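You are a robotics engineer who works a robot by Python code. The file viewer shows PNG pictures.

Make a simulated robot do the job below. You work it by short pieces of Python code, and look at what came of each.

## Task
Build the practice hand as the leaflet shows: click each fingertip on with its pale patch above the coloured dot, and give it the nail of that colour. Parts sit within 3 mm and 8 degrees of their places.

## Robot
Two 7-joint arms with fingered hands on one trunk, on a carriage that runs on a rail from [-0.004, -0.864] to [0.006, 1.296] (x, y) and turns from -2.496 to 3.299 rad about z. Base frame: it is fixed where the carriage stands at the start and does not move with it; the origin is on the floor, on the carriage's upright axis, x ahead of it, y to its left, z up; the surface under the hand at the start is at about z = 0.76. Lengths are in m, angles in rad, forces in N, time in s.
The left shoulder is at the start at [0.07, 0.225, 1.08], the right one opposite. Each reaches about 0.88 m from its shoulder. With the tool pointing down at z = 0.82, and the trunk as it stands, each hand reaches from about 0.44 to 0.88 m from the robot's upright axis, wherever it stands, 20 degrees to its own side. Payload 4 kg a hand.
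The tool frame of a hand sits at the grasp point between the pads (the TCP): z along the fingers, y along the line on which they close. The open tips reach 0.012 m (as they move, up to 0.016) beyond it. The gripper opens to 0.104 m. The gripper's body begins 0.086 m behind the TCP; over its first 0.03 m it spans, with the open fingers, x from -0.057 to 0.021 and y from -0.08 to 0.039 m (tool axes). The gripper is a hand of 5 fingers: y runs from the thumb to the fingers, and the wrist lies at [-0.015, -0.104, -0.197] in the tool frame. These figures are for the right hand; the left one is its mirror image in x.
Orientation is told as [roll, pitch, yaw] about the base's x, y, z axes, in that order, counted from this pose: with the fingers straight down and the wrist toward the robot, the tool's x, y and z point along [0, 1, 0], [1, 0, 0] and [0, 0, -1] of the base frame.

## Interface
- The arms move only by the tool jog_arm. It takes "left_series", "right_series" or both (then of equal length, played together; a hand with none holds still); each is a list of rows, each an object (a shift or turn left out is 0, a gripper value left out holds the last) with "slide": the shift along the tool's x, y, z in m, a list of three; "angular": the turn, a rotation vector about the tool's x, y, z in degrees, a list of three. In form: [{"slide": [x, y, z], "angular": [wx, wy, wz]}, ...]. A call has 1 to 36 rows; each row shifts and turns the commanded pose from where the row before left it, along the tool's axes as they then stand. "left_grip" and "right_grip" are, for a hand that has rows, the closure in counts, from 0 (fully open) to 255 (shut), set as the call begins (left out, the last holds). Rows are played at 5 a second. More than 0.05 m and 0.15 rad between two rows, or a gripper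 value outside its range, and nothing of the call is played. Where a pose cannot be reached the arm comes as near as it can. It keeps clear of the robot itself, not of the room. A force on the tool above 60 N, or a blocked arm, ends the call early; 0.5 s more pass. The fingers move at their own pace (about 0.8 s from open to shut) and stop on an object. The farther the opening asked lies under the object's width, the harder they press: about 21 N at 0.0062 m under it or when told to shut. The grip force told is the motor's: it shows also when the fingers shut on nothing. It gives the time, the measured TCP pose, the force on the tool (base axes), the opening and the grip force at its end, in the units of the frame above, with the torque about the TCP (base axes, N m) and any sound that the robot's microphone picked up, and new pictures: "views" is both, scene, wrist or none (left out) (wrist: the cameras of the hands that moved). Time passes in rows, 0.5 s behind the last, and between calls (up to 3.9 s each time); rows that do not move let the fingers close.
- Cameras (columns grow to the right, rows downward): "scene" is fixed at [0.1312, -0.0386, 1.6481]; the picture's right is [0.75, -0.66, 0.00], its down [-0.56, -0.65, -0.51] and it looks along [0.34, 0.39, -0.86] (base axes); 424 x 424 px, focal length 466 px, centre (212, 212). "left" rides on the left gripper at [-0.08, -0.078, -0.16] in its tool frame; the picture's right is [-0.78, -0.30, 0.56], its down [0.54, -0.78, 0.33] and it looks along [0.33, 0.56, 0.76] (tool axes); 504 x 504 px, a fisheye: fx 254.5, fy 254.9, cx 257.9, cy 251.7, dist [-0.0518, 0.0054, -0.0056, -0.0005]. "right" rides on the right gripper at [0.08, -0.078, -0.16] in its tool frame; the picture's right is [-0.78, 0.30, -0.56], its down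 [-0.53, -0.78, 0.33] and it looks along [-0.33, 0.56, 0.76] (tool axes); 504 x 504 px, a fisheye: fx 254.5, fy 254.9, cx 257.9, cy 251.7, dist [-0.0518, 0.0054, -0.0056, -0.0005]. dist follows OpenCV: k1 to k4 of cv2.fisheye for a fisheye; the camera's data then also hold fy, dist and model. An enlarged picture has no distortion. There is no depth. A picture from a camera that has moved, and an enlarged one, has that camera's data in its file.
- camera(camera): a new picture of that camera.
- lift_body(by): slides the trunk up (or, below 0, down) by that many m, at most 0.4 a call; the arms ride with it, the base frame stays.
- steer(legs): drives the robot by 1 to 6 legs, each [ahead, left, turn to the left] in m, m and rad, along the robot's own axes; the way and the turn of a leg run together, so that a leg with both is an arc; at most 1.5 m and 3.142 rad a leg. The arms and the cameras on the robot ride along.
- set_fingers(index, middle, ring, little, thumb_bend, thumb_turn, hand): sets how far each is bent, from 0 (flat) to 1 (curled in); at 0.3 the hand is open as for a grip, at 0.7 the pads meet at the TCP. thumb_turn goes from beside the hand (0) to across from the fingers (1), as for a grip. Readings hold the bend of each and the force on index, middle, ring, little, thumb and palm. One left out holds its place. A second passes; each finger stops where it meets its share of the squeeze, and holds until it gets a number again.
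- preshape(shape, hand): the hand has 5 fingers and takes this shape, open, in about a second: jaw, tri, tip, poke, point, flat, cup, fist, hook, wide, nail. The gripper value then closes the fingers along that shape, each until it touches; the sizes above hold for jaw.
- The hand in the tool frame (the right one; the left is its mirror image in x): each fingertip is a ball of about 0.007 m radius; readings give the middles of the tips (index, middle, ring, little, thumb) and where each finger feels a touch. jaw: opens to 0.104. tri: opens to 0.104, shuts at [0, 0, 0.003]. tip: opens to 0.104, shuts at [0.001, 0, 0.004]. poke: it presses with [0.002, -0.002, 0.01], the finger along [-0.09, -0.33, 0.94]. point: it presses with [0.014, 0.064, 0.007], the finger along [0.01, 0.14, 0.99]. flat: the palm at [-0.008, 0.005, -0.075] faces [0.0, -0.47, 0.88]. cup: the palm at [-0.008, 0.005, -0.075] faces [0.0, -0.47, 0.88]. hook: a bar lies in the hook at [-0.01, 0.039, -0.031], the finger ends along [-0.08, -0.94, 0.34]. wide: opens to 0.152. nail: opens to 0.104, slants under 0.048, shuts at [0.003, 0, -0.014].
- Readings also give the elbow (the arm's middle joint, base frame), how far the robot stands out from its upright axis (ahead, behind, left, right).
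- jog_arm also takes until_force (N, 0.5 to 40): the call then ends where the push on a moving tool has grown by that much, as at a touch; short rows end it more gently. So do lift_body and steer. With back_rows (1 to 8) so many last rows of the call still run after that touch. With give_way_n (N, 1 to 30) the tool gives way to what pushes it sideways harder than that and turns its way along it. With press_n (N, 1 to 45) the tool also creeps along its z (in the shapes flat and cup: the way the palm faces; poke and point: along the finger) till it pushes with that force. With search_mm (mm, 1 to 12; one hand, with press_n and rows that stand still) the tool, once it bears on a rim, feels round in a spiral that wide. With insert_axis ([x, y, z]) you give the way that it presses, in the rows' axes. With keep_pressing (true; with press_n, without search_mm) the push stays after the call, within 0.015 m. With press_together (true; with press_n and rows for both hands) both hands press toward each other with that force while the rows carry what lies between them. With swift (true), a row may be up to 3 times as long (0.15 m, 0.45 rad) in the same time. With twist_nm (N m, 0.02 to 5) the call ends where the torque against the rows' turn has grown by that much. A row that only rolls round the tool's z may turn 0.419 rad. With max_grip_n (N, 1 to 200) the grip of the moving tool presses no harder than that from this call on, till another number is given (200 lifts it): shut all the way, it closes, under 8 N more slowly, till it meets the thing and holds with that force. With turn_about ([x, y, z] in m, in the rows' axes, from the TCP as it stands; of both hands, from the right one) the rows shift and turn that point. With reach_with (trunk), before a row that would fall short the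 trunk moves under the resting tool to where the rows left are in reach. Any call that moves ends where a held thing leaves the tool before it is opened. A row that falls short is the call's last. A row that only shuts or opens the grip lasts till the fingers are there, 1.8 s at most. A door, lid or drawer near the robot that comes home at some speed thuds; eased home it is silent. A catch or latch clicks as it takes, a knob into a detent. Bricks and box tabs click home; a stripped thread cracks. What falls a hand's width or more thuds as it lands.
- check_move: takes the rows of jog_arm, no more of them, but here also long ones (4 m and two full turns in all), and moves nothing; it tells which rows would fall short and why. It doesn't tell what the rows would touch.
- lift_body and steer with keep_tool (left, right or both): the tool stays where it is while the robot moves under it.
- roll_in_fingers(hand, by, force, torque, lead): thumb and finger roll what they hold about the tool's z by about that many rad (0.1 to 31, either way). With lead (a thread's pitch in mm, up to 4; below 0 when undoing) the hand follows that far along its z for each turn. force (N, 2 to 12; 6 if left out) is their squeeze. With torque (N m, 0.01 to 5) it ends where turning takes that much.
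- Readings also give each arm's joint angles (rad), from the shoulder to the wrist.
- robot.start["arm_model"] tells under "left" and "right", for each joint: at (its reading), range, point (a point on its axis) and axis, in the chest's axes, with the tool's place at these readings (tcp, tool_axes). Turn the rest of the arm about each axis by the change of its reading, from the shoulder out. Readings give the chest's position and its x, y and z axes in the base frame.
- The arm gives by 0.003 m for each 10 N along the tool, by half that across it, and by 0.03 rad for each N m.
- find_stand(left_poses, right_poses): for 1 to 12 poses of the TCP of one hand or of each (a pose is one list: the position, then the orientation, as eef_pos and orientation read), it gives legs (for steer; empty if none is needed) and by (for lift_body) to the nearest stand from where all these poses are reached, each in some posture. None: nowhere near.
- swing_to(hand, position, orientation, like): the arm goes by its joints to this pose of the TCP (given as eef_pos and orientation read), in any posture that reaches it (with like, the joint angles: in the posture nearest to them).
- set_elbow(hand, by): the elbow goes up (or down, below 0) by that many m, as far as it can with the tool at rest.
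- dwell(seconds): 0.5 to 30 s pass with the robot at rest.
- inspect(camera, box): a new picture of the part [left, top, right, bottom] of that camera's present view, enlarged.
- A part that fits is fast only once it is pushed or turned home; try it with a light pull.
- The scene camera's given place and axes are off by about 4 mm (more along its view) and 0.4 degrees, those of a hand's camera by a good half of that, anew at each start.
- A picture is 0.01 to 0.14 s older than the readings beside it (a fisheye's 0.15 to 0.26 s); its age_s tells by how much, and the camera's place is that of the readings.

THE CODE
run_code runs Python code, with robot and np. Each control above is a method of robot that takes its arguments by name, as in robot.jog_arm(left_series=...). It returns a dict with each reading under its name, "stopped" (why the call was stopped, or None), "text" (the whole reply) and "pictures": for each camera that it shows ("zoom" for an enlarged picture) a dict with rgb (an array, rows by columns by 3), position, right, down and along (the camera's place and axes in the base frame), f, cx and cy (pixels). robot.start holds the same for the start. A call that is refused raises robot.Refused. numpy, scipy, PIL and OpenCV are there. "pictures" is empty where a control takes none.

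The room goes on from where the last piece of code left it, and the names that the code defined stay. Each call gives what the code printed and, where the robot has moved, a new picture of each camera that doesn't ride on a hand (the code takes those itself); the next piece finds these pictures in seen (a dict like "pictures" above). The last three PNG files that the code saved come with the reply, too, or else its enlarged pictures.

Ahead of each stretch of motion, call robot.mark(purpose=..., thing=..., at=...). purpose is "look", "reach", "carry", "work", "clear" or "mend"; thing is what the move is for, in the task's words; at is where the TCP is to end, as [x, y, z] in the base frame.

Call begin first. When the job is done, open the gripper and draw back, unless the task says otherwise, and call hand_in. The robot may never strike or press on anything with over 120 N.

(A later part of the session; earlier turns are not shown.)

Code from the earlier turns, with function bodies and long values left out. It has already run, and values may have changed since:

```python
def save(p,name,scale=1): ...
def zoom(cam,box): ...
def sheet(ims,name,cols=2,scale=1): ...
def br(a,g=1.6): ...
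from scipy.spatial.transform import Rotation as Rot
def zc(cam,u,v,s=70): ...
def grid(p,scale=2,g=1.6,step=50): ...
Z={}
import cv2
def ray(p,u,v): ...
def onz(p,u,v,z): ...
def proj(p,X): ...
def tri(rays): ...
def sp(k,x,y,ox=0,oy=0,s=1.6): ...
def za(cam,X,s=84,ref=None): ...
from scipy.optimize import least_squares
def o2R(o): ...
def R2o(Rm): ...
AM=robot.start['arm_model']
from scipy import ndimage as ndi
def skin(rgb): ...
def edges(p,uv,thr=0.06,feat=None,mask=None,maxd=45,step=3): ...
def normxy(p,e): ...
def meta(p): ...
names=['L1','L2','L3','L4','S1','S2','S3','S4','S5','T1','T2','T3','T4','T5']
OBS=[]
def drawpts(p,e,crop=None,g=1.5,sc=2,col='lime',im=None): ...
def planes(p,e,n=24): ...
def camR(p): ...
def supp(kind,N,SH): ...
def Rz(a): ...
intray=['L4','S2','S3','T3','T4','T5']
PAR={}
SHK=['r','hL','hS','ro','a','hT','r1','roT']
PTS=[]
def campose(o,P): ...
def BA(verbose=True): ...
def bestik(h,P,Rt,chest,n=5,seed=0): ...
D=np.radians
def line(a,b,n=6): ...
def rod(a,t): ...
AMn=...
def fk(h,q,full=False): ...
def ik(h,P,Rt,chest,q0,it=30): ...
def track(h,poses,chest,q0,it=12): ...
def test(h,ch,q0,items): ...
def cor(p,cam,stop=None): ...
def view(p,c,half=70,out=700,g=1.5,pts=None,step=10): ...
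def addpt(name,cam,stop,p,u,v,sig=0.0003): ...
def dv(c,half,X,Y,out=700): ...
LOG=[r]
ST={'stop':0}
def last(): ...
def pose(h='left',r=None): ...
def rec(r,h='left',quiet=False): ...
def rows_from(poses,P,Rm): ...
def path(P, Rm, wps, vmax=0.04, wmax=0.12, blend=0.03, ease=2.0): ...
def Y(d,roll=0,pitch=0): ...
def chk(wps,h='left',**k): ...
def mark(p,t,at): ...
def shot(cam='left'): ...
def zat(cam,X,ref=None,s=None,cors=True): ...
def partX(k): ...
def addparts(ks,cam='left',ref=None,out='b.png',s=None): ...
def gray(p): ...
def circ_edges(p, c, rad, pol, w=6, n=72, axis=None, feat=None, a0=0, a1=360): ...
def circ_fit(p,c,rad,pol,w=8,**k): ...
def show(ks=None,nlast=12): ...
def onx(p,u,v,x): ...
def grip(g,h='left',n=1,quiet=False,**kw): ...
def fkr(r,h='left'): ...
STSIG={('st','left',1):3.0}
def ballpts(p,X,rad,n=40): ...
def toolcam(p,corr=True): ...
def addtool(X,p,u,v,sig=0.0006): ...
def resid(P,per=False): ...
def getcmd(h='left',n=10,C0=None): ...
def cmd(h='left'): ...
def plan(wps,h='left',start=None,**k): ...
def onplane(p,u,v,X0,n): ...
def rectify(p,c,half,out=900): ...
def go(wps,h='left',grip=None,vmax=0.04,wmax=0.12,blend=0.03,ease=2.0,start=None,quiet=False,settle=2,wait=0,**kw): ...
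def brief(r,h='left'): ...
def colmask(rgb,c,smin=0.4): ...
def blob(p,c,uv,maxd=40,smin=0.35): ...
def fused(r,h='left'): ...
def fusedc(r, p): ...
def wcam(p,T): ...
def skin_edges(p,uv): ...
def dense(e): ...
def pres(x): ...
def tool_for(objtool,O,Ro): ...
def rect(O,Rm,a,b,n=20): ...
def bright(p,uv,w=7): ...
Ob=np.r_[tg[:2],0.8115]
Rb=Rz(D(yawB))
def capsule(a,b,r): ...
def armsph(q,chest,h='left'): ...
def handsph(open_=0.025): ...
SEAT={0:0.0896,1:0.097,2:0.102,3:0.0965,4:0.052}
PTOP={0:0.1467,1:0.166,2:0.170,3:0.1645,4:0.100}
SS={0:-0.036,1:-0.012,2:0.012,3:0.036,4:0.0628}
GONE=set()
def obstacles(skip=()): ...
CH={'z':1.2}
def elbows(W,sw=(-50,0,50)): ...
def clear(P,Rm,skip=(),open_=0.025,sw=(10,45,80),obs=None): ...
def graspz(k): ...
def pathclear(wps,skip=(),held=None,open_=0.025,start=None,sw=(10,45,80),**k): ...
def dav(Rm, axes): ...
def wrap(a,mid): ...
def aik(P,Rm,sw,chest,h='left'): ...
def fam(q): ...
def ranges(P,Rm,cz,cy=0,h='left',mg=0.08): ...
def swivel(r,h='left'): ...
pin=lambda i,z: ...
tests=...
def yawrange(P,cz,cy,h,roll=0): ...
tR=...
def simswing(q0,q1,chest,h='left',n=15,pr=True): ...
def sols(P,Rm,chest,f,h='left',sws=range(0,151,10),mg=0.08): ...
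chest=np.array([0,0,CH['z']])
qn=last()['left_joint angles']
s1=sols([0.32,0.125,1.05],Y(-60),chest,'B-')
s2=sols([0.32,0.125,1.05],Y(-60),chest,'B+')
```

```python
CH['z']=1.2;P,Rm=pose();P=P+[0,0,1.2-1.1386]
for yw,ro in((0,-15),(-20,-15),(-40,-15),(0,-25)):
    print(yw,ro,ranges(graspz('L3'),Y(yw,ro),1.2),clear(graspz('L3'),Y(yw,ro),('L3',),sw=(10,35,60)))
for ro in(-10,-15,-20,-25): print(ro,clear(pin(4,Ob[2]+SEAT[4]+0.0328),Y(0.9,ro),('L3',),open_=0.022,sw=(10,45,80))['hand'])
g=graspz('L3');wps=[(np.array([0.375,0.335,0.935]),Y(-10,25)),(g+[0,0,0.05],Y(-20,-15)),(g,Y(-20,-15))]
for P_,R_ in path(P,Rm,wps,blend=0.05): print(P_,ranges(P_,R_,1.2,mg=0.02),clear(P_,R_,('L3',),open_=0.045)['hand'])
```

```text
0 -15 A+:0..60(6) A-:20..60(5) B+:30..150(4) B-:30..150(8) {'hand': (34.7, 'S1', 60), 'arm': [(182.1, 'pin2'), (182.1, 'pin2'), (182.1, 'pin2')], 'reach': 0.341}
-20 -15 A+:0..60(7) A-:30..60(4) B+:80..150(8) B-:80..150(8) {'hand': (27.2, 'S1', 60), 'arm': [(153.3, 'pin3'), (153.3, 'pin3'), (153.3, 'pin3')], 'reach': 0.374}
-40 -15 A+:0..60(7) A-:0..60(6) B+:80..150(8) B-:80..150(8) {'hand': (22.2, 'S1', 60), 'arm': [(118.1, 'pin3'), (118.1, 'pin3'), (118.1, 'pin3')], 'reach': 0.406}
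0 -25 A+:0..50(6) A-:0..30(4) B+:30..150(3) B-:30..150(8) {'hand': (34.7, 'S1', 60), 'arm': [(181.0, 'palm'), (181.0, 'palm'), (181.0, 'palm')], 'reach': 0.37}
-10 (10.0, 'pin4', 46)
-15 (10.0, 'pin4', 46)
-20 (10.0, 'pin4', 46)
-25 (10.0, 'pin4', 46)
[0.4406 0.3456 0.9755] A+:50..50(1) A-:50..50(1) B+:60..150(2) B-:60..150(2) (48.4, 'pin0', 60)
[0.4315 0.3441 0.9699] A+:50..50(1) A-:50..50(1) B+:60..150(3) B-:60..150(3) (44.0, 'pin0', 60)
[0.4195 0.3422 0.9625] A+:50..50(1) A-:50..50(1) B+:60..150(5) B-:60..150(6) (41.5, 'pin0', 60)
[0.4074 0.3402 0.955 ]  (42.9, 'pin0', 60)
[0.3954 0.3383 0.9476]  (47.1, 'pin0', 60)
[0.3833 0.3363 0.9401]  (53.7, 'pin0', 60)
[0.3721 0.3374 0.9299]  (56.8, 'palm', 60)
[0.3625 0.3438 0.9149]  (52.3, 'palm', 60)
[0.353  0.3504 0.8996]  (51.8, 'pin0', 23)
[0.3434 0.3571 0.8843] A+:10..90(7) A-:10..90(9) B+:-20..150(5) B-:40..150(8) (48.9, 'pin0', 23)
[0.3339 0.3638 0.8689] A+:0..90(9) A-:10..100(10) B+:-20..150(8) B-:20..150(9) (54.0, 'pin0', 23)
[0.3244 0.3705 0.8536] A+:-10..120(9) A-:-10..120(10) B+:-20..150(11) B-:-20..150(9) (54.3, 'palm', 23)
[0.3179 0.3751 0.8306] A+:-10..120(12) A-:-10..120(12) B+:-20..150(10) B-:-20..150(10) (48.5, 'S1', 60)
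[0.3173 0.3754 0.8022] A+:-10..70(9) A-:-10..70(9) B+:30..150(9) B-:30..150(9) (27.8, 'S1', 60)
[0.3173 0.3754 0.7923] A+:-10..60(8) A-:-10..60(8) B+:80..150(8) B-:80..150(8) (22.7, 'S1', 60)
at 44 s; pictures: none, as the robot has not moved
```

```python
def famarg(P,Rm,cz,f,cy=0,h='left',sws=range(10,101,10)):
    ms=[m for sw in sws for q,m,E in aik(np.array(P),Rm,sw,np.array([0,cy,cz]),h) if fam(q)==f];return max(ms) if ms else -1
obs=obstacles(('L3',));res=[];rng=np.random.default_rng(0);Rl=Y(-20,-15)
for it in range(60):
    v=np.array([rng.uniform(.35,.43),rng.uniform(.30,.36),rng.uniform(.85,.95)]);yw,ro=rng.uniform(-45,0),rng.uniform(-15,25)
    w=[(v,Y(yw,ro)),(g+[0,0,0.05],Rl),(g,Rl)];ps=path(P,Rm,w,blend=0.05)[1:-2]
    cl=min(clear(a,b,open_=0.045,obs=obs,sw=(45,))['hand'][0] for a,b in ps)
    if cl<22: continue
    res.append((min(famarg(a,b,1.2,'A-',sws=(40,45,50,55,60,70)) for a,b in ps),cl,len(ps),v,yw,ro))
res.sort(key=lambda a:-a[0])
for x in res[:8]: print(x)
```

```text
(np.float64(0.05567978559761011), 22.3, 16, array([0.413 , 0.3144, 0.9376]), -42.36443843376625, -1.555317578173586)
(np.float64(0.053804013503592873), 28.1, 13, array([0.3824, 0.3119, 0.8591]), -18.88504263059172, -3.052154687243096)
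(np.float64(0.050205449758477405), 25.0, 12, array([0.3838, 0.3527, 0.8587]), -13.12115593887603, 16.56618494820584)
(np.float64(0.050048071301938446), 26.0, 13, array([0.415 , 0.3401, 0.9458]), -3.3428440253511553, 14.929940132070165)
(np.float64(0.048675666401749584), 28.8, 12, array([0.4266, 0.3089, 0.9473]), -4.952899992576569, 17.89495310172282)
(np.float64(0.044912116205758634), 26.4, 15, array([0.4232, 0.3076, 0.8574]), -41.83531858938519, 19.75417177389277)
(np.float64(0.04315748237675132), 31.7, 16, array([0.401 , 0.3162, 0.8541]), -44.25625640121619, 17.530809568010895)
(np.float64(0.04072263695066125), 25.0, 14, array([0.3957, 0.3193, 0.9094]), -29.793994852179004, 0.6647600211264493)
at 44 s; pictures: none, as the robot has not moved
```

```python
CH['z']=last()['chest position'][2]
print(ranges(g,Rl,CH['z']),'|',ranges(g+[0,0,.05],Rl,CH['z']))
Cc=cmd()
for v,yw,ro in(([0.415,0.32,0.91],-30,5),([0.415,0.325,0.89],-40,10),([0.40,0.33,0.88],-25,5),([0.425,0.31,0.92],-20,10)):
    w=[(np.array(v),Y(yw,ro)),(g+[0,0,0.05],Rl),(g,Rl)];pathclear(w,('L3',),open_=0.045,blend=0.04,start=Cc,sw=(10,35,60))
```

```text
A+:-10..100(12) A-:-10..100(11) B+:-20..150(10) B-:-20..150(10) | A+:0..70(8) A-:0..120(12) B+:-20..150(8) B-:-20..150(11)
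getcmd? 0.0030673207707246908 8
n 16 hand 11 (17.8, 'pin0', 23) arm [(119.6, 'righthand'), (133.0, 'pin1'), (133.0, 'pin1')] reach 0.255 0.341
   ['every row is in reach']
n 18 hand 12 (18.1, 'pin0', 23) arm [(119.3, 'righthand'), (120.7, 'pin1'), (120.7, 'pin1')] reach 0.252 0.341
   ['every row is in reach']
n 16 hand 10 (16.0, 'pin0', 23) arm [(119.2, 'righthand'), (130.5, 'pin1'), (130.5, 'pin1')] reach 0.252 0.341
   ['every row is in reach']
n 16 hand 15 (22.7, 'S1', 60) arm [(119.2, 'righthand'), (144.8, 'pin1'), (144.8, 'pin1')] reach 0.257 0.341
   ['every row is in reach']
at 49 s; pictures: scene
```

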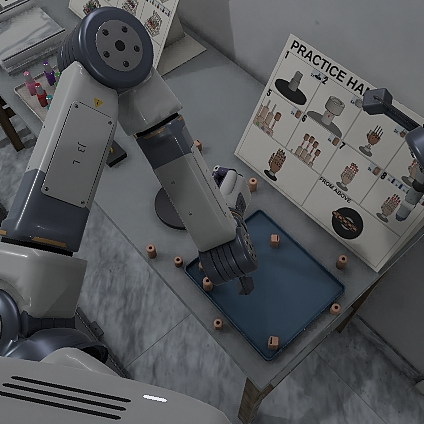

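```python
CMD={}
_go0=go
def go(wps,h='left',grip=None,vmax=0.04,wmax=0.12,blend=0.03,ease=2.0,start=None,quiet=False,settle=2,wait=0,**kw):
    start=start or CMD.get(h) or cmd(h)
    rows,ps=plan(wps,h,start=start,vmax=vmax,wmax=wmax,blend=blend,ease=ease)
    a={h+'_series':[{}]*wait+rows+[{}]*settle}
    if grip is not None: a[h+'_grip']=int(grip)
    r=rec(robot.jog_arm(**a,**kw),h,quiet);P,Rm=pose(h)
    odd=r['stopped'] or any('out of reach' in k for k in r) or any(k in kw for k in('press_n','give_way_n'))
    CMD[h]=None if odd else (np.array(wps[-1][0],float),wps[-1][1])
    if not quiet: print('  err mm',np.round((P-wps[-1][0])*1e3,2),'deg',np.round(np.degrees(Rot.from_matrix(Rm@wps[-1][1].T).as_rotvec()),2))
    elif odd: print('  !!',r['stopped'],[k for k in r if 'out of reach' in k])
    return r
def C_(h='left'):
    if CMD.get(h) is None: CMD[h]=cmd(h)
    return CMD[h]
def SHp(): return dict(zip(SHK,PAR['shape']))
def gpt(k,dz=0.0075):
    X=partX(k);return np.r_[X[:2],X[2]+SHp()['h'+k[0]]/2-dz]
PC=np.array([0.0004,-0.0003,0.004])
g=gpt('L3')-Rl@PC;mark('reach','long finger segment',g)
r=go([(np.array([0.425,0.31,0.92]),Y(-20,10)),(g+[0,0,0.05],Rl),(g,Rl)],grip=165,blend=0.04,start=Cc)
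BX=[228,243,312,327]
Lp=shot();Z['k1']=zat('left',partX('L3'),Lp);Z['k2']=zat('scene',np.r_[Ob[:2],0.94],s=90)
sheet([view(Z['k1'],(252,252),252,900,step=20),view(Z['k2'],(212,212),212,900,step=20)],'a.png');print(proj(toolcam(Lp),np.array([0,0,0.004])))
```

```text
t 53.2 stop None pos [0.3173, 0.3785, 0.7916] ori [-0.261, 0.001, -0.35] F [-0.1, 0.7, 0.2] T [0.05, 0.01, -0.01] w 0.032 0.0
  ff [0.0, 0.0, 0.0, 0.0, 0.0, 0.0] bend [0.56, 0.93, 0.95, 0.96, 0.57, 1.0] q [-0.831, 0.848, 0.648, 2.168, 1.44, -1.026, -0.286] elbow [-0.0765, 0.4892, 0.9837] chest 1.1403
  tips [[0.0, 0.0244, 0.0037], [0.0087, -0.0047, -0.0469], [0.0252, -0.0063, -0.0553], [0.0366, -0.0073, -0.0618], [-0.0002, -0.026, 0.0032]]
   left_mean force [0.16, -0.27, -0.21]
  err mm [-0.54  2.56 -0.69] deg [ 0.06  0.04 -0.05]
[265.0031 298.1616]
at 53 s; pictures: scene, a.png
```

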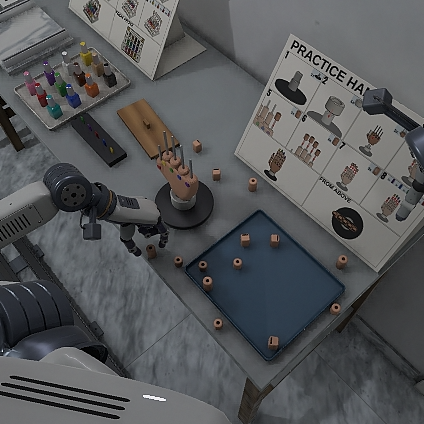

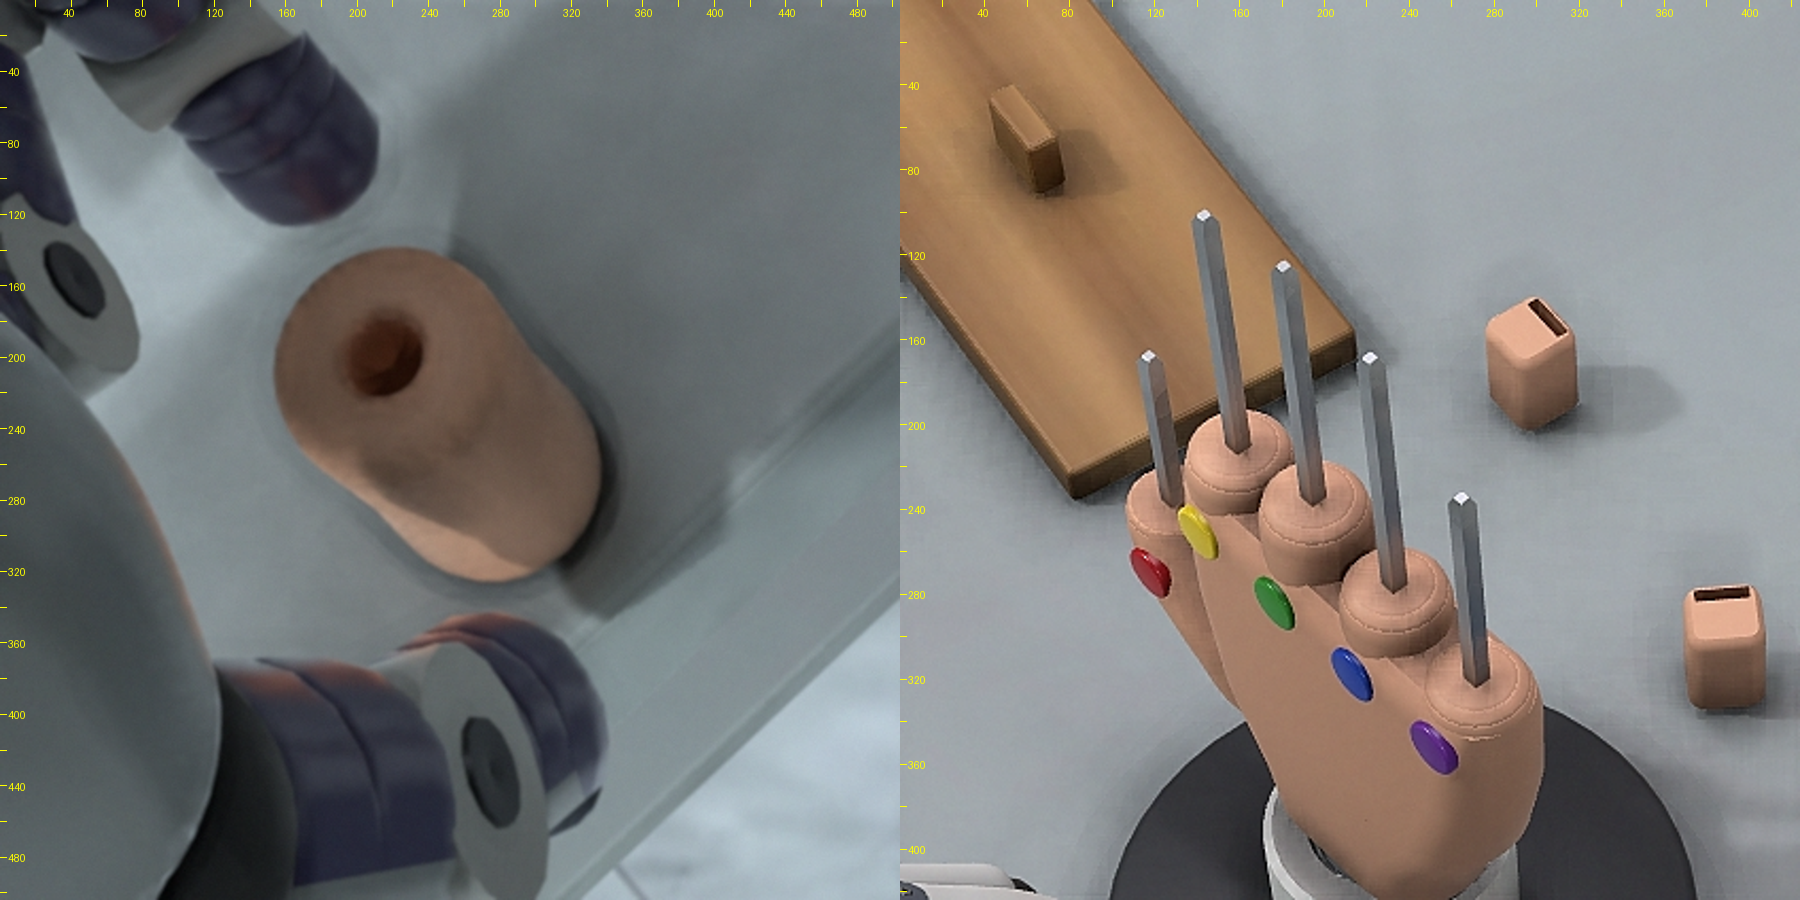

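```python
CMD['left']=None;Cc=C_();print(Cc[0],np.degrees(R2o(Cc[1])),g)
def cylpts(kind,n=48):
    S=SHp();r_,h,ro=S['r'],S['h'+kind],S['ro'];th=np.linspace(0,2*np.pi,n,endpoint=False);out=[]
    for ph in np.linspace(0,np.pi/2,5):
        rr=r_-ro+ro*np.cos(ph)
        for zz in(ro-ro*np.sin(ph),h-ro+ro*np.sin(ph)): out.append(np.c_[rr*np.cos(th),rr*np.sin(th),0*th+zz])
    return np.concatenate(out)
def boxpts():
    S=SHp();a,h,r1,ro=S['a'],S['hT'],S['r1'],S['roT'];out=[]
    for k in range(4):
        c=(a-r1)*np.sqrt(2)*np.array([np.cos(np.pi/4+k*np.pi/2),np.sin(np.pi/4+k*np.pi/2)]);th=np.linspace(k*np.pi/2,(k+1)*np.pi/2,7)
        for ph in np.linspace(0,np.pi/2,5):
            rr=r1-ro+ro*np.cos(ph)
            for zz in(ro-ro*np.sin(ph),h-ro+ro*np.sin(ph)): out.append(np.c_[c[0]+rr*np.cos(th),c[1]+rr*np.sin(th),0*th+zz])
    return np.concatenate(out)
def outline(p,kind,O,Rm,step=4):
    uv=proj(p,O+(boxpts() if kind=='T' else cylpts(kind))@Rm.T);hh=cv2.convexHull(uv.astype(np.float32))[:,0,:].astype(float);hh=np.r_[hh,hh[:1]]
    d=np.r_[0,np.cumsum(np.linalg.norm(np.diff(hh,axis=0),axis=1))];t=np.arange(0,d[-1],step);return np.c_[np.interp(t,d,hh[:,0]),np.interp(t,d,hh[:,1])]
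def fit_standing(pic,k,T,h='left'):
    p=wcam(pic,T);X=partX(k);e=edges(pic,proj(p,X),maxd=40);N=planes(pic,e)@camR(p).T;S=SHp();z0=X[2]-S['h'+k[0]]/2
    f=lambda x:np.r_[(N@(np.array([x[0],x[1],z0+x[2]])-p['position'])+supp(k[0],N@Rz(x[3]),S))/0.0003,x[2]/0.0004,(x[3]-PAR[k][2])/0.03]
    s=least_squares(f,[X[0],X[1],0,PAR[k][2]],loss='soft_l1',x_scale=[1e-3,1e-3,1e-3,.03]);O=np.array([s.x[0],s.x[1],z0+s.x[2]])
    return O,s.x[3],e,np.sqrt((s.fun[:-2]**2).mean())*0.3,p
T=fusedc(last(),Z['k1']);O,_,e,rms,p=fit_standing(Z['k1'],'L3',T);Gp=O+[0,0,SHp()['hL']-0.0075]
print(O,rms,'grasp pt in tool',T[1].T@(Gp-T[0]))
pt=toolcam(Z['k1']);ft=last()['left_fingertips']
a=view(Z['k1'],(252,252),252,900,step=20,pts=[(outline(p,'L',O,np.eye(3)),'lime')]+[(ballpts(pt,np.array(ft[i]),0.007),'cyan') for i in(0,4)])
sheet([a,view(Z['k1'],(215,200),40,900,g=4)],'a.png')
OBS.append(dict(cam='left',stop=ST['stop'],name='L3',p=Z['k1'],e=e,N=planes(Z['k1'],e),R=camR(Z['k1']),C=np.array(Z['k1']['position'])))
# palm pose from the scene picture
def palm_scene(pic=None,which=range(5),guess=None):
    pic=pic or zat('scene',np.r_[Ob[:2],0.945],s=70);p=cor(pic,'scene');out={}
    for i in which:
        X=Ob+Rb@np.array([0,SS[i],PTOP[i]]);uv=proj(p,X)
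        for w in(10,6): uv=bright(p,uv,w)
        out[i]=onz(p,*uv,X[2])
    return out,pic
pins,pic=palm_scene()
for i in pins: print(i,pins[i],np.round((pins[i]-(Ob+Rb@np.array([0,SS[i],PTOP[i]])))*1e3,2))
Z['pins0']=pic;p=cor(pic,'scene');view(pic,(212,212),212,1100,step=20,pts=[(proj(p,np.array(list(pins.values()))),'red'),(proj(p,np.array([Ob+Rb@np.array([0,SS[i],SEAT[i]]) for i in range(5)])),'lime')]).save('b.png')
```

```text
[0.3178 0.3777 0.791 ] [-15.0035  -0.0592 -19.9875] [0.3178 0.3759 0.7923]
[0.3165 0.375  0.7608] 0.24464755455048123 grasp pt in tool [-0.003   0.0001  0.002 ]
0 [0.4473 0.3914 0.9582] [0.16 1.35 0.  ]
1 [0.4468 0.4153 0.9775] [0.03 1.17 0.  ]
2 [0.4467 0.44   0.9815] [0.31 1.88 0.  ]
3 [0.4457 0.4635 0.976 ] [-0.3   1.45  0.  ]
4 [0.445  0.4904 0.9115] [-0.62  1.51  0.  ]
at 53 s; pictures: scene, a.png, b.png
```

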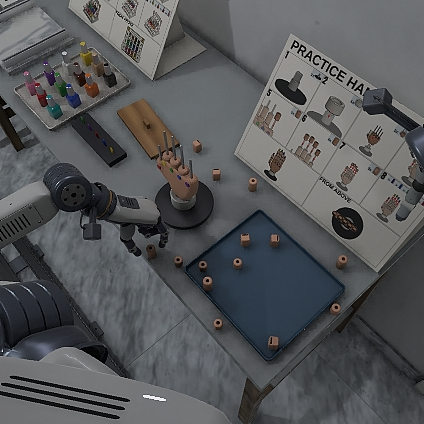

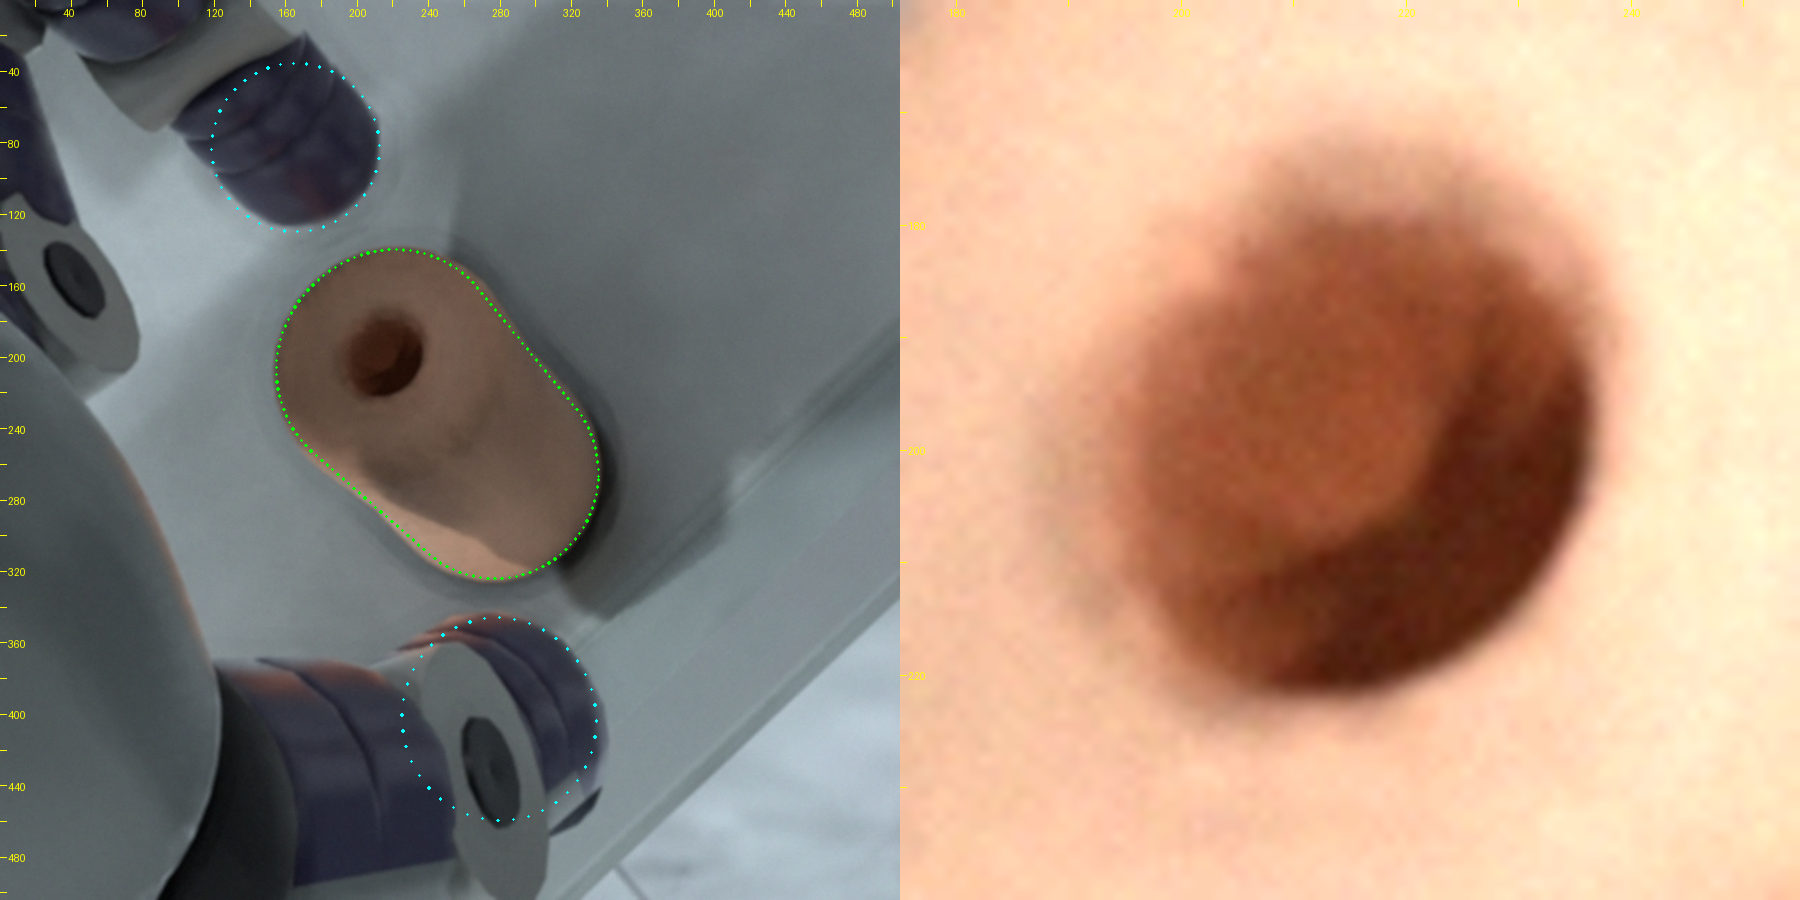

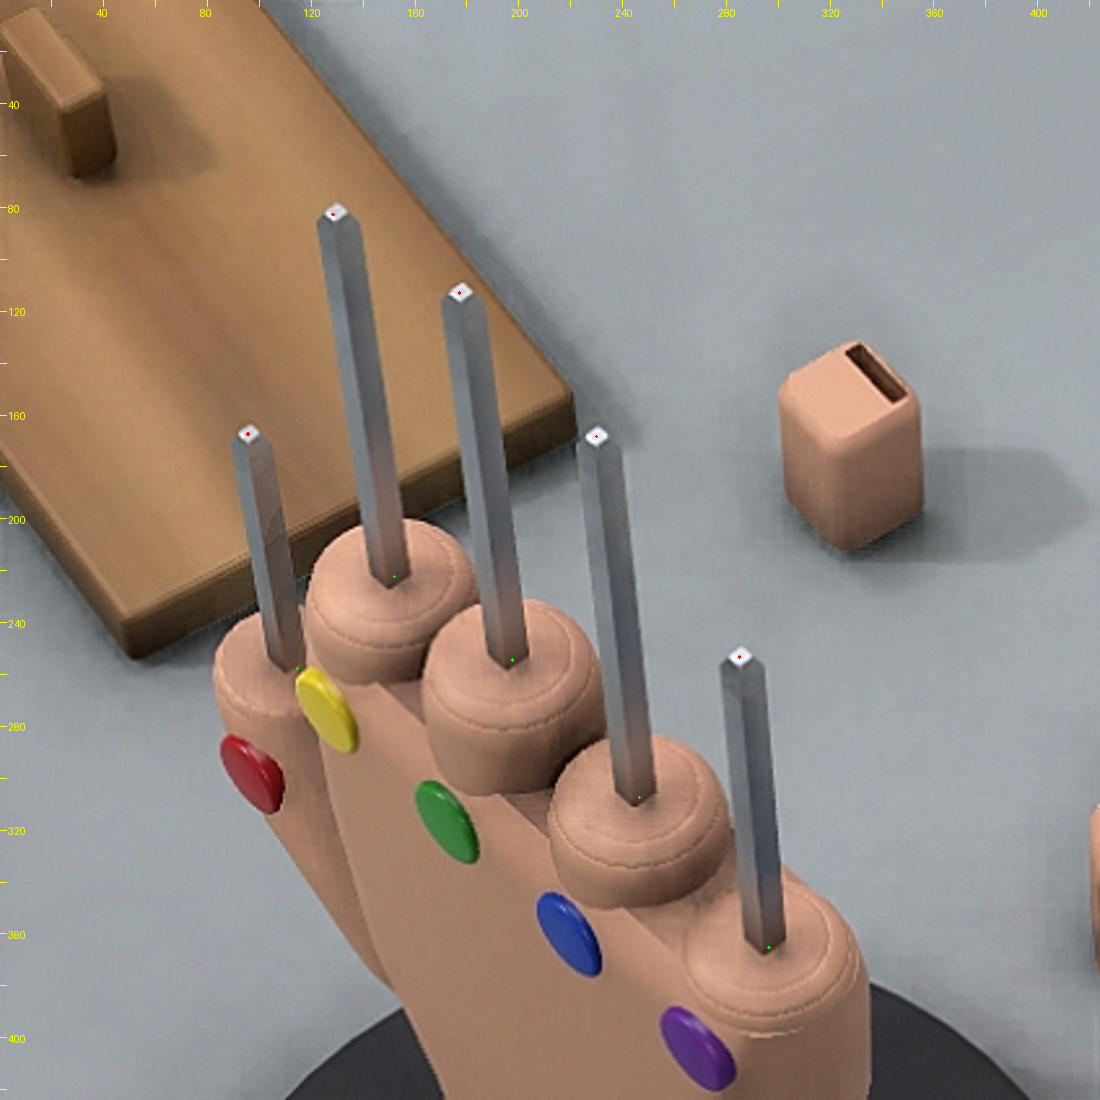

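```python
Cc=C_();r=go([(Cc[0]+Cc[1]@np.array([-0.0028,0.0007,-0.0008]),Cc[1])],settle=1,quiet=True)
r=grip(255,max_grip_n=6)
Z['k3']=zat('left',partX('L3'),Lp)
T=fusedc(last(),Z['k3']);p=wcam(Z['k3'],T);pt=toolcam(Z['k3']);ft=last()['left_fingertips']
view(Z['k3'],(252,252),200,1000,step=20,pts=[(outline(p,'L',O,np.eye(3)),'lime')]+[(ballpts(pt,np.array(ft[i]),0.007),'cyan') for i in(0,4)]).save('a.png')
```

```text
t 55.3 stop None pos [0.3167, 0.3756, 0.7935] ori [-0.263, 0.001, -0.347] F [-1.0, 0.4, 0.1] T [0.01, 0.02, 0.0] w 0.012 6.1
  ff [6.3, 0.2, 0.0, 0.0, 6.2, 0.0] bend [0.65, 0.96, 0.99, 1.0, 0.65, 1.0] q [-0.834, 0.848, 0.651, 2.178, 1.435, -1.028, -0.276] elbow [-0.0773, 0.4883, 0.9834] chest 1.1402
  tips [[-0.0012, 0.0124, 0.0038], [0.0088, -0.0042, -0.0518], [0.0248, -0.0071, -0.061], [0.0349, -0.0082, -0.067], [-0.0004, -0.0143, 0.0023]]
   left_mean force [-0.09, -0.08, 0.3]
   left_touch [[-0.0014, 0.0079, 0.0042], None, None, None, [-0.0001, -0.0091, 0.0031]]
at 55 s; pictures: scene, a.png
```

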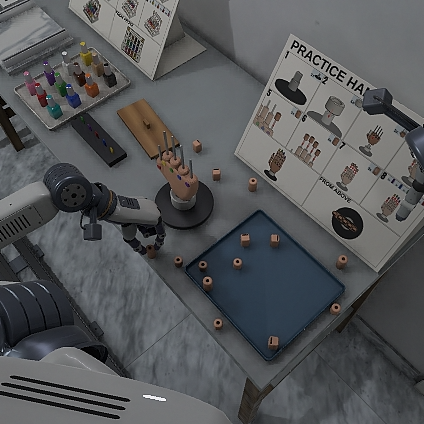

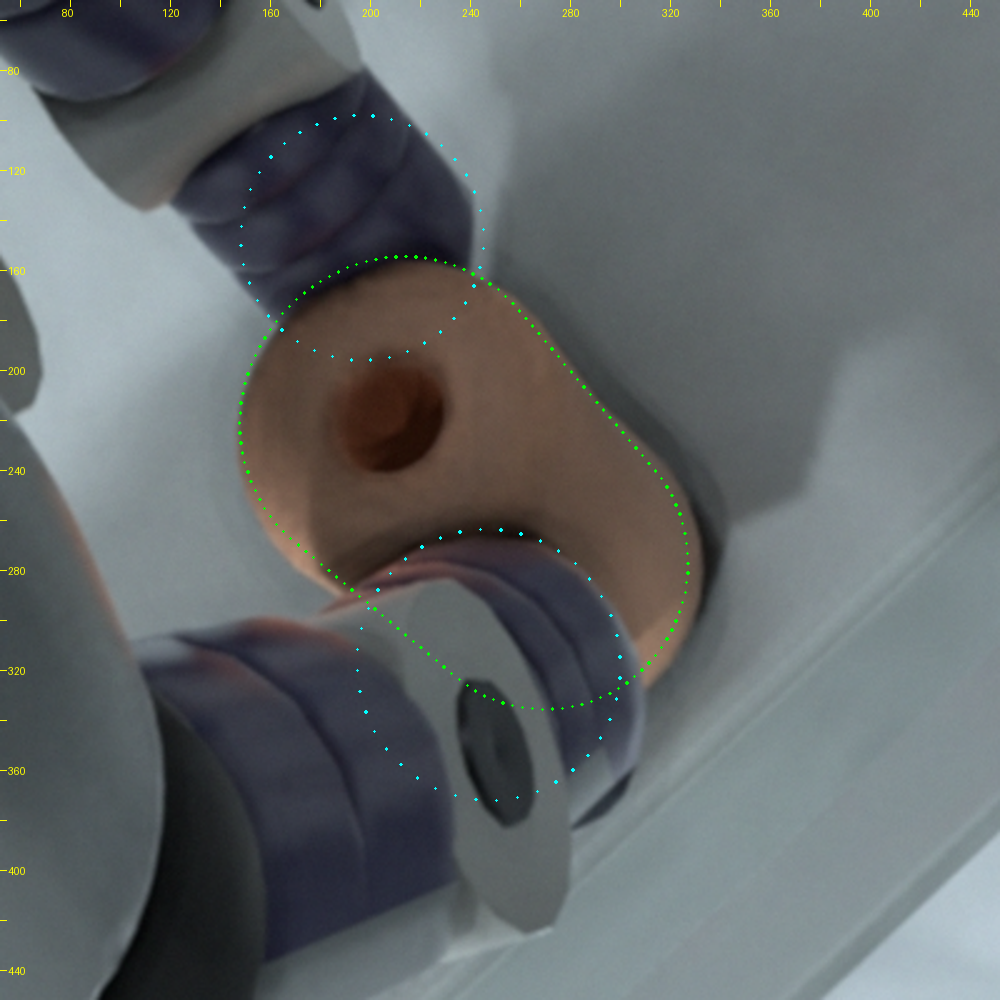

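```python
PAR['bias']=np.zeros(2)
def _res0(P,per=False):
    SH=dict(zip(SHK,P['shape']));out=[];info=[];cache={}
    def cp(o):
        k=(o['cam'],o['stop'])
        if k not in cache: cache[k]=campose(o,P)
        return cache[k]
    for o in OBS:
        Rm,C=cp(o);k=o['name'];X=np.r_[P[k][:2],P['z'][0]+(P['z'][1] if k in intray else 0)]
        N=o['N']@Rm.T;r=N@(X-C)+supp(k[0],N@Rz(P[k][2]),SH)-P['bias'][0 if o['cam']=='scene' else 1]*np.linalg.norm(X-C)/o['p']['f']
        out.append(r/o.get('sig',0.0005))
        if per: info.append((o['cam'],o['stop'],k,round(float(np.sqrt((r**2).mean())*1e3),2)))
    for o in PTS:
        if o['name'] not in P: continue
        Rm,C=cp(o);d=Rm@o['d'];v=P[o['name']]-C;r=v-d*(v@d)
        out.append(r/o['sig'])
        if per: info.append((o['cam'],o['stop'],o['name'],round(float(np.linalg.norm(r)*1e3),2)))
    out.append(P['scene']/np.array([.004,.004,.008,.007,.007,.007]))
    for c in('left','right'): out.append(P[c]/np.array([.0022,.0022,.003,.004,.004,.004]))
    for k in P:
        if isinstance(k,tuple): out.append(P[k]/np.array([.0006]*3+[.0012]*3)/STSIG.get(k,1))
    out.append(np.array([P[k][2] for k in names if k[0]!='T']));out.append(P['bias'])
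    out.append(np.array([(P['z'][0]-0.76)/0.005]))
    return info if per else np.concatenate(out)
OBS[-1]['sig']=0.0002
sd=BA(False);show(['z','shape','bias','scene','left'])
def isskin(c):
    c=np.asarray(c,float);return ((c[...,0]-c[...,2])/(c.sum(-1)+20)>0.055)&(c[...,0]>c[...,1])&(c[...,1]>=c[...,2]-1)
def edge_meas(p,kind,O,Rm,w,mask=None):
    pts=boxpts() if kind=='T' else cylpts(kind);uv=proj(p,O+pts@Rm.T);idx=cv2.convexHull(uv.astype(np.float32),returnPoints=False)[:,0];c=uv.mean(0)
    img=ndi.gaussian_filter(p['rgb'].astype(float),(0.7,0.7,0));s=np.arange(-w-3,w+3.01,.5);E=[];acc=0
    for a,b in zip(idx,np.roll(idx,-1)):
        L_=np.linalg.norm(uv[b]-uv[a])
        if L_<1e-6 or(kind!='T' and abs(pts[a,2]-pts[b,2])>0.008): continue
        t=(uv[b]-uv[a])/L_;n=np.array([t[1],-t[0]]);n*=np.sign(n@(uv[a]-c))
        while acc<L_:
            q=uv[a]+t*acc;acc+=4
            if q.min()<w+4 or q.max()>img.shape[0]-w-4 or(mask is not None and mask(q)): continue
            pr=np.stack([ndi.map_coordinates(img[...,k],[q[1]-.5+s*n[1],q[0]-.5+s*n[0]],order=1) for k in range(3)],1)
            lg=np.log(pr+12);gch=-np.gradient(ndi.gaussian_filter1d(pr[:,0]-pr[:,2],1.5))/(pr[6].sum()/3+15);gl=np.abs(np.gradient(ndi.gaussian_filter1d(lg.mean(1),1.5)))
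            g=np.clip(gch,0,None) if gch.max()>0.018 else gl*0.5
            g=g*(abs(s)<=w)*np.exp(-.5*(s/w)**2);i=g.argmax()
            if g[i]<0.006 or not isskin(pr[max(i-7,0)]): continue
            g=np.clip(g-.6*g[i],0,None)*(abs(s-s[i])<2.5);E.append((*(q+n*(g*s).sum()/g.sum()),*n))
        acc-=L_
    return np.array(E)
def thumbmask(pic,r,h='left'):
    pt=toolcam(pic) if h=='left' else toolcamR(pic);t=np.array(r[h+'_fingertips'][4]);Q=[];
    for c,rr in((t,0.0085),(t+[0,-0.003,-0.012],0.0115),(t+[0,-0.007,-0.03],0.011)): Q.append(ballpts(pt,c,rr))
    hull=cv2.convexHull(np.concatenate(Q).astype(np.float32));return lambda q:cv2.pointPolygonTest(hull,(float(q[0]),float(q[1])),False)>=0
def fit_part(views,kind,O,Rm,sig_pos=(0.002,0.002,0.0005),sig_rot=(0.04,0.04,0.03),ws=(9,5,3),extra=None):
    # views: list of (camera in the frame of O, mask, sigma); priors in the part's own axes
    S=SHp();x=np.zeros(6);hh=np.array([0,0,S['h'+kind]-0.0075]);G0=O+Rm@hh
    def un(x): R_=Rm@Rot.from_rotvec(x[3:]).as_matrix();return G0+Rm@x[:3]-R_@hh,R_
    for w in ws:
        Ns=[];Es=[]
        for p,m,sg in views:
            E=edge_meas(p,kind,*un(x),w,m);Es.append(E)
            if len(E)==0: Ns.append(np.zeros((0,3)));continue
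            xy=np.c_[(E[:,0]-p['cx'])/p['f'],(E[:,1]-p['cy'])/p['f']];N=np.c_[E[:,2:4],-(xy*E[:,2:4]).sum(1)];Ns.append(N/np.linalg.norm(N,axis=1)[:,None]@camR(p).T)
        def f(x):
            O_,R_=un(x);o=[(N@(O_-p['position'])+supp(kind,N@R_,S)-PAR['bias'][1]*np.linalg.norm(O_-p['position'])/p['f'])/sg for N,(p,m,sg) in zip(Ns,views)]
            o=np.concatenate(o);o=np.sign(o)*np.sqrt(np.log1p(o**2))*0.5
            return np.r_[o,x[:3]/sig_pos,x[3:]/sig_rot,extra(O_,R_) if extra else []]
        s=least_squares(f,x,x_scale=[1e-3]*3+[.02]*3);x=s.x
    sdv=np.sqrt(np.diag(np.linalg.inv(s.jac.T@s.jac)));O_,R_=un(x)
    return O_,R_,Es,sdv
O,_,e,rms,p=fit_standing(Z['k1'],'L3',fusedc(LOG[-3],Z['k1']));print(O,rms)
pt=toolcam(Z['k3']);Ot,Rt=T[1].T@(O-T[0]),T[1].T
Oh,Rh,Es,sdv=fit_part([(pt,thumbmask(Z['k3'],last()),0.00012)],'L',Ot,Rt);print(Oh,Ot,(T[1]@Rh)[:,2],sdv,'grasp pt',Oh+Rh[:,2]*(SHp()['hL']-0.0075))
view(Z['k3'],(240,245),130,1000,step=20,pts=[(outline(pt,'L',Oh,Rh),'lime'),(Es[0][:,:2],'red')]).save('a.png')
```

```text
z [0.7596 0.0043] [0.0007 0.0002]
shape [0.009  0.0366 0.0222 0.0034 0.0089 0.0272 0.0042 0.0027] [0.0001 0.0007 0.0007 0.0005 0.0001 0.0005 0.0003 0.0005]
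bias [0.2148 0.1809] [0.1549 0.0693]
scene [ 0.0002  0.0007  0.0041  0.0058 -0.0071  0.0094] [0.0015 0.0015 0.0019 0.0014 0.0014 0.0014]
left [-0.0007  0.0002 -0.0031  0.0005  0.0041 -0.0002] [0.0004 0.0005 0.0007 0.0014 0.0011 0.0013]
[('right', 0, 'S5', 0.92), ('left', 5, 'S1', 0.74)]
[0.3168 0.3752 0.7599] 0.17126926869868056
[ 0.0069 -0.0008  0.0324] [0.0076 0.     0.0324] [0.0144 0.017  0.9998] [0.0003 0.0001 0.0005 0.0049 0.006  0.03  ] grasp pt [-0.     -0.0005  0.0042]
at 55 s; pictures: a.png
```

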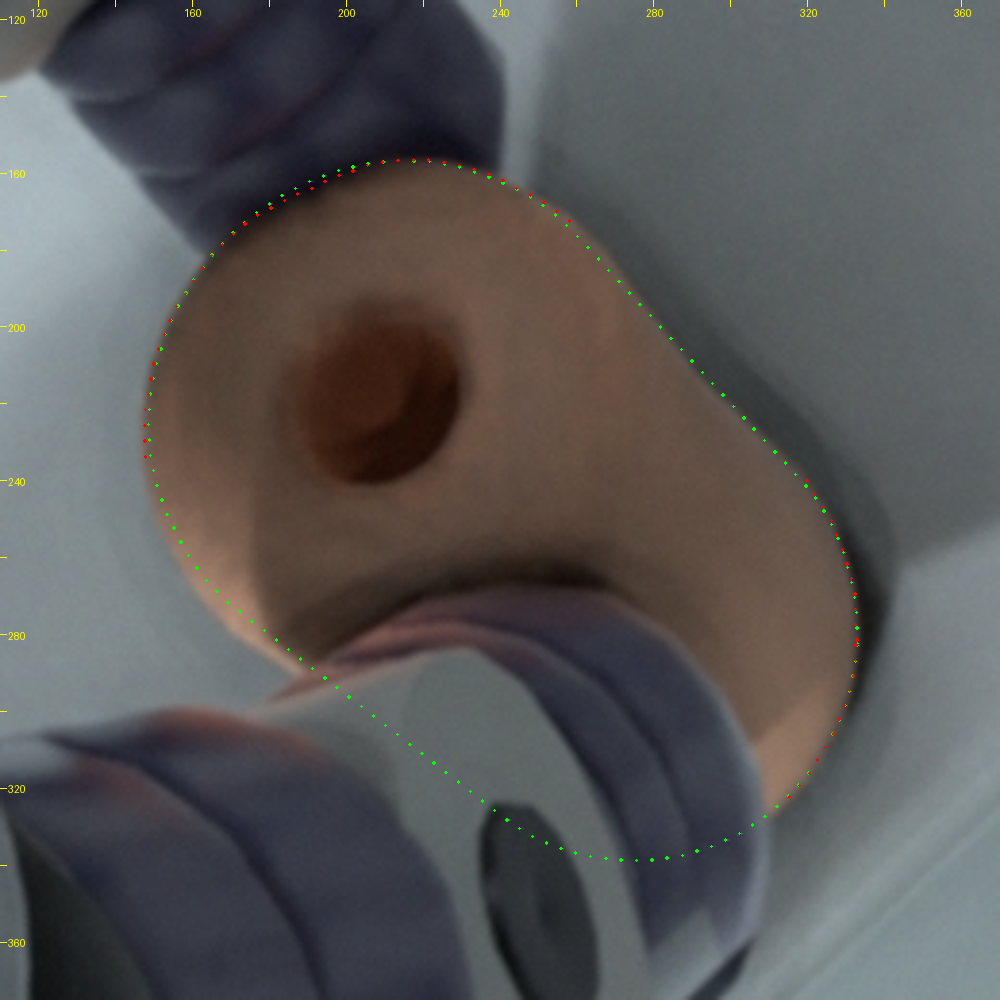

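```python
def thumbmask(pic,r,h='left'):
    pt=toolcam(pic) if h=='left' else toolcamR(pic);t=np.array(r[h+'_fingertips'][4]);Q=[];
    for c,rr in((t+[0,-0.001,0.0005],0.0085),(t+[0,-0.006,-0.012],0.0095),(t+[0,-0.012,-0.03],0.009)): Q.append(ballpts(pt,c,rr))
    hull=cv2.convexHull(np.concatenate(Q).astype(np.float32));return lambda q:cv2.pointPolygonTest(hull,(float(q[0]),float(q[1])),False)>=0
def upright(Rtool,Rh):
    # smallest turn of the tool that makes the held part's axis vertical
    a=Rtool@Rh[:,2];v=np.cross(a,[0,0,1.]);return Rot.from_rotvec(v).as_matrix()@Rtool
pins,_=palm_scene();GONE.add('L3')
Rp=upright(Y(0.9,-15),Rh);Ph=pins[4]+[0,0,0.007]-Rp@Oh;print(Ph,np.degrees(R2o(Rp)))
Cc=C_();wps=[(Cc[0]+[0.003,0.008,0.05],Cc[1]),(np.array([0.372,0.50,0.955]),Y(-5,-15)),(Ph+[0,0,0.018],Rp),(Ph,Rp)]
pathclear(wps,held=[Oh+Rh[:,2]*0.009,Oh+Rh[:,2]*0.027],open_=0.014,blend=0.03,start=Cc)
```

```text
[0.4452 0.4916 0.9517] [-13.7759  -0.4506   0.8952]
n 10 hand 8 (18.0, 'pin3', 61) arm [(153.3, 'pin3'), (153.3, 'pin3'), (153.3, 'pin3')] reach 0.331 0.423
  held [(np.float64(41.3), 'S1'), (np.float64(52.8), 'S1'), (np.float64(75.7), 'base'), (np.float64(83.9), 'palm'), (np.float64(71.5), 'palm'), (np.float64(63.4), 'palm'), (np.float64(53.2), 'pin4'), (np.float64(25.4), 'pin3'), (np.float64(15.5), 'pin4'), (np.float64(6.6), 'pin4')]
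   ['every row is in reach']
at 55 s; pictures: scene, 385_zoom.png
```

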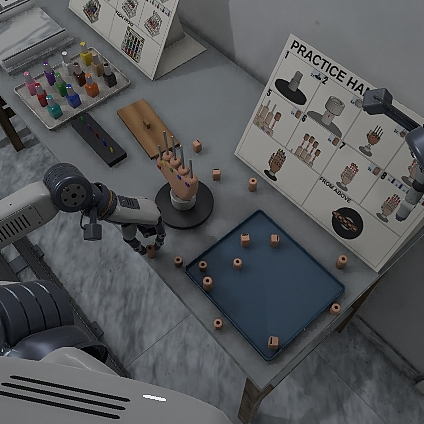

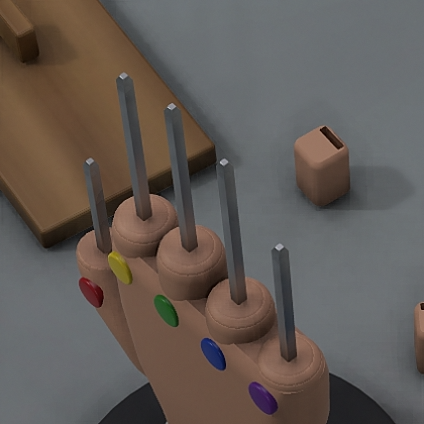

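```python
mark('carry','long finger segment',Ph-[0,0,0.055])
wps=[(Cc[0]+[0.003,0.008,0.05],Cc[1]),(np.array([0.375,0.512,0.96]),Y(-5,-15)),(Ph+[0,0.006,0.022],Rp),(Ph,Rp)]
r=go(wps,vmax=0.03,blend=0.03,ease=3)
Lp=shot();T=fusedc(last(),Lp);Z['k4']=zat('left',T[0]+T[1]@(Oh+[0,0,-0.01]),Lp);Z['k5']=zat('left',pin(2,0.96),Lp,s=150);Z['k6']=zat('scene',np.r_[Ob[:2],0.945]+[0,0.02,0],s=70)
pt=toolcam(Z['k4']);Oh2,Rh2,Es,sdv=fit_part([(pt,thumbmask(Z['k4'],last()),0.00012)],'L',Oh,Rh);print(Oh2,Oh,(T[1]@Rh2)[:,2],sdv)
p=wcam(Z['k4'],T);p5=wcam(Z['k5'],T);p6=cor(Z['k6'],'scene');PP=np.array(list(pins.values()));Ow,Rw=T[0]+T[1]@Oh2,T[1]@Rh2;print(Ow,pins[4])
axis=lambda X,n=12,L_=0.04:X-np.outer(np.linspace(0,L_,n),[0,0,1.])
sheet([view(Z['k4'],(252,252),252,900,step=20,pts=[(outline(pt,'L',Oh2,Rh2),'lime'),(Es[0][:,:2],'red'),(proj(p,axis(pins[4])),'cyan')]),view(Z['k5'],(252,252),252,900,step=20,pts=[(proj(p5,PP),'red')]),view(Z['k6'],(212,212),212,900,step=20,pts=[(proj(p6,PP),'red'),(outline(p6,'L',Ow,Rw,2),'lime')])],'a.png')
```

```text
t 58.7 stop None pos [0.4451, 0.4922, 0.9535] ori [-0.24, -0.011, 0.014] F [-0.5, -0.2, -0.6] T [-0.01, 0.0, 0.01] w 0.0104 6.2
  ff [6.0, 0.1, 0.0, 0.0, 6.1, 0.0] bend [0.63, 1.0, 1.0, 1.0, 0.65, 1.0] q [-0.761, 1.286, 0.942, 1.876, 1.573, -1.107, 0.147] elbow [0.0236, 0.5562, 1.0758] chest 1.1413
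  tips [[-0.0013, 0.0141, 0.0049], [0.0087, -0.0025, -0.0586], [0.025, -0.0045, -0.0664], [0.0373, -0.0059, -0.0705], [-0.0013, -0.0131, 0.0029]]
   left_mean force [0.16, -0.42, -0.12]
   left_touch [[-0.0001, 0.0088, 0.0057], None, None, None, [-0.0007, -0.0075, 0.0036]]
  err mm [-0.08  0.57  1.84] deg [ 0.03 -0.18 -0.09]
[ 0.0067 -0.0013  0.0323] [ 0.0069 -0.0008  0.0324] [ 0.0332 -0.0004  0.9994] [0.0003 0.0001 0.0005 0.0053 0.0069 0.03  ]
[0.4441 0.4913 0.9201] [0.4447 0.4906 0.9115]
at 59 s; pictures: scene, a.png
```

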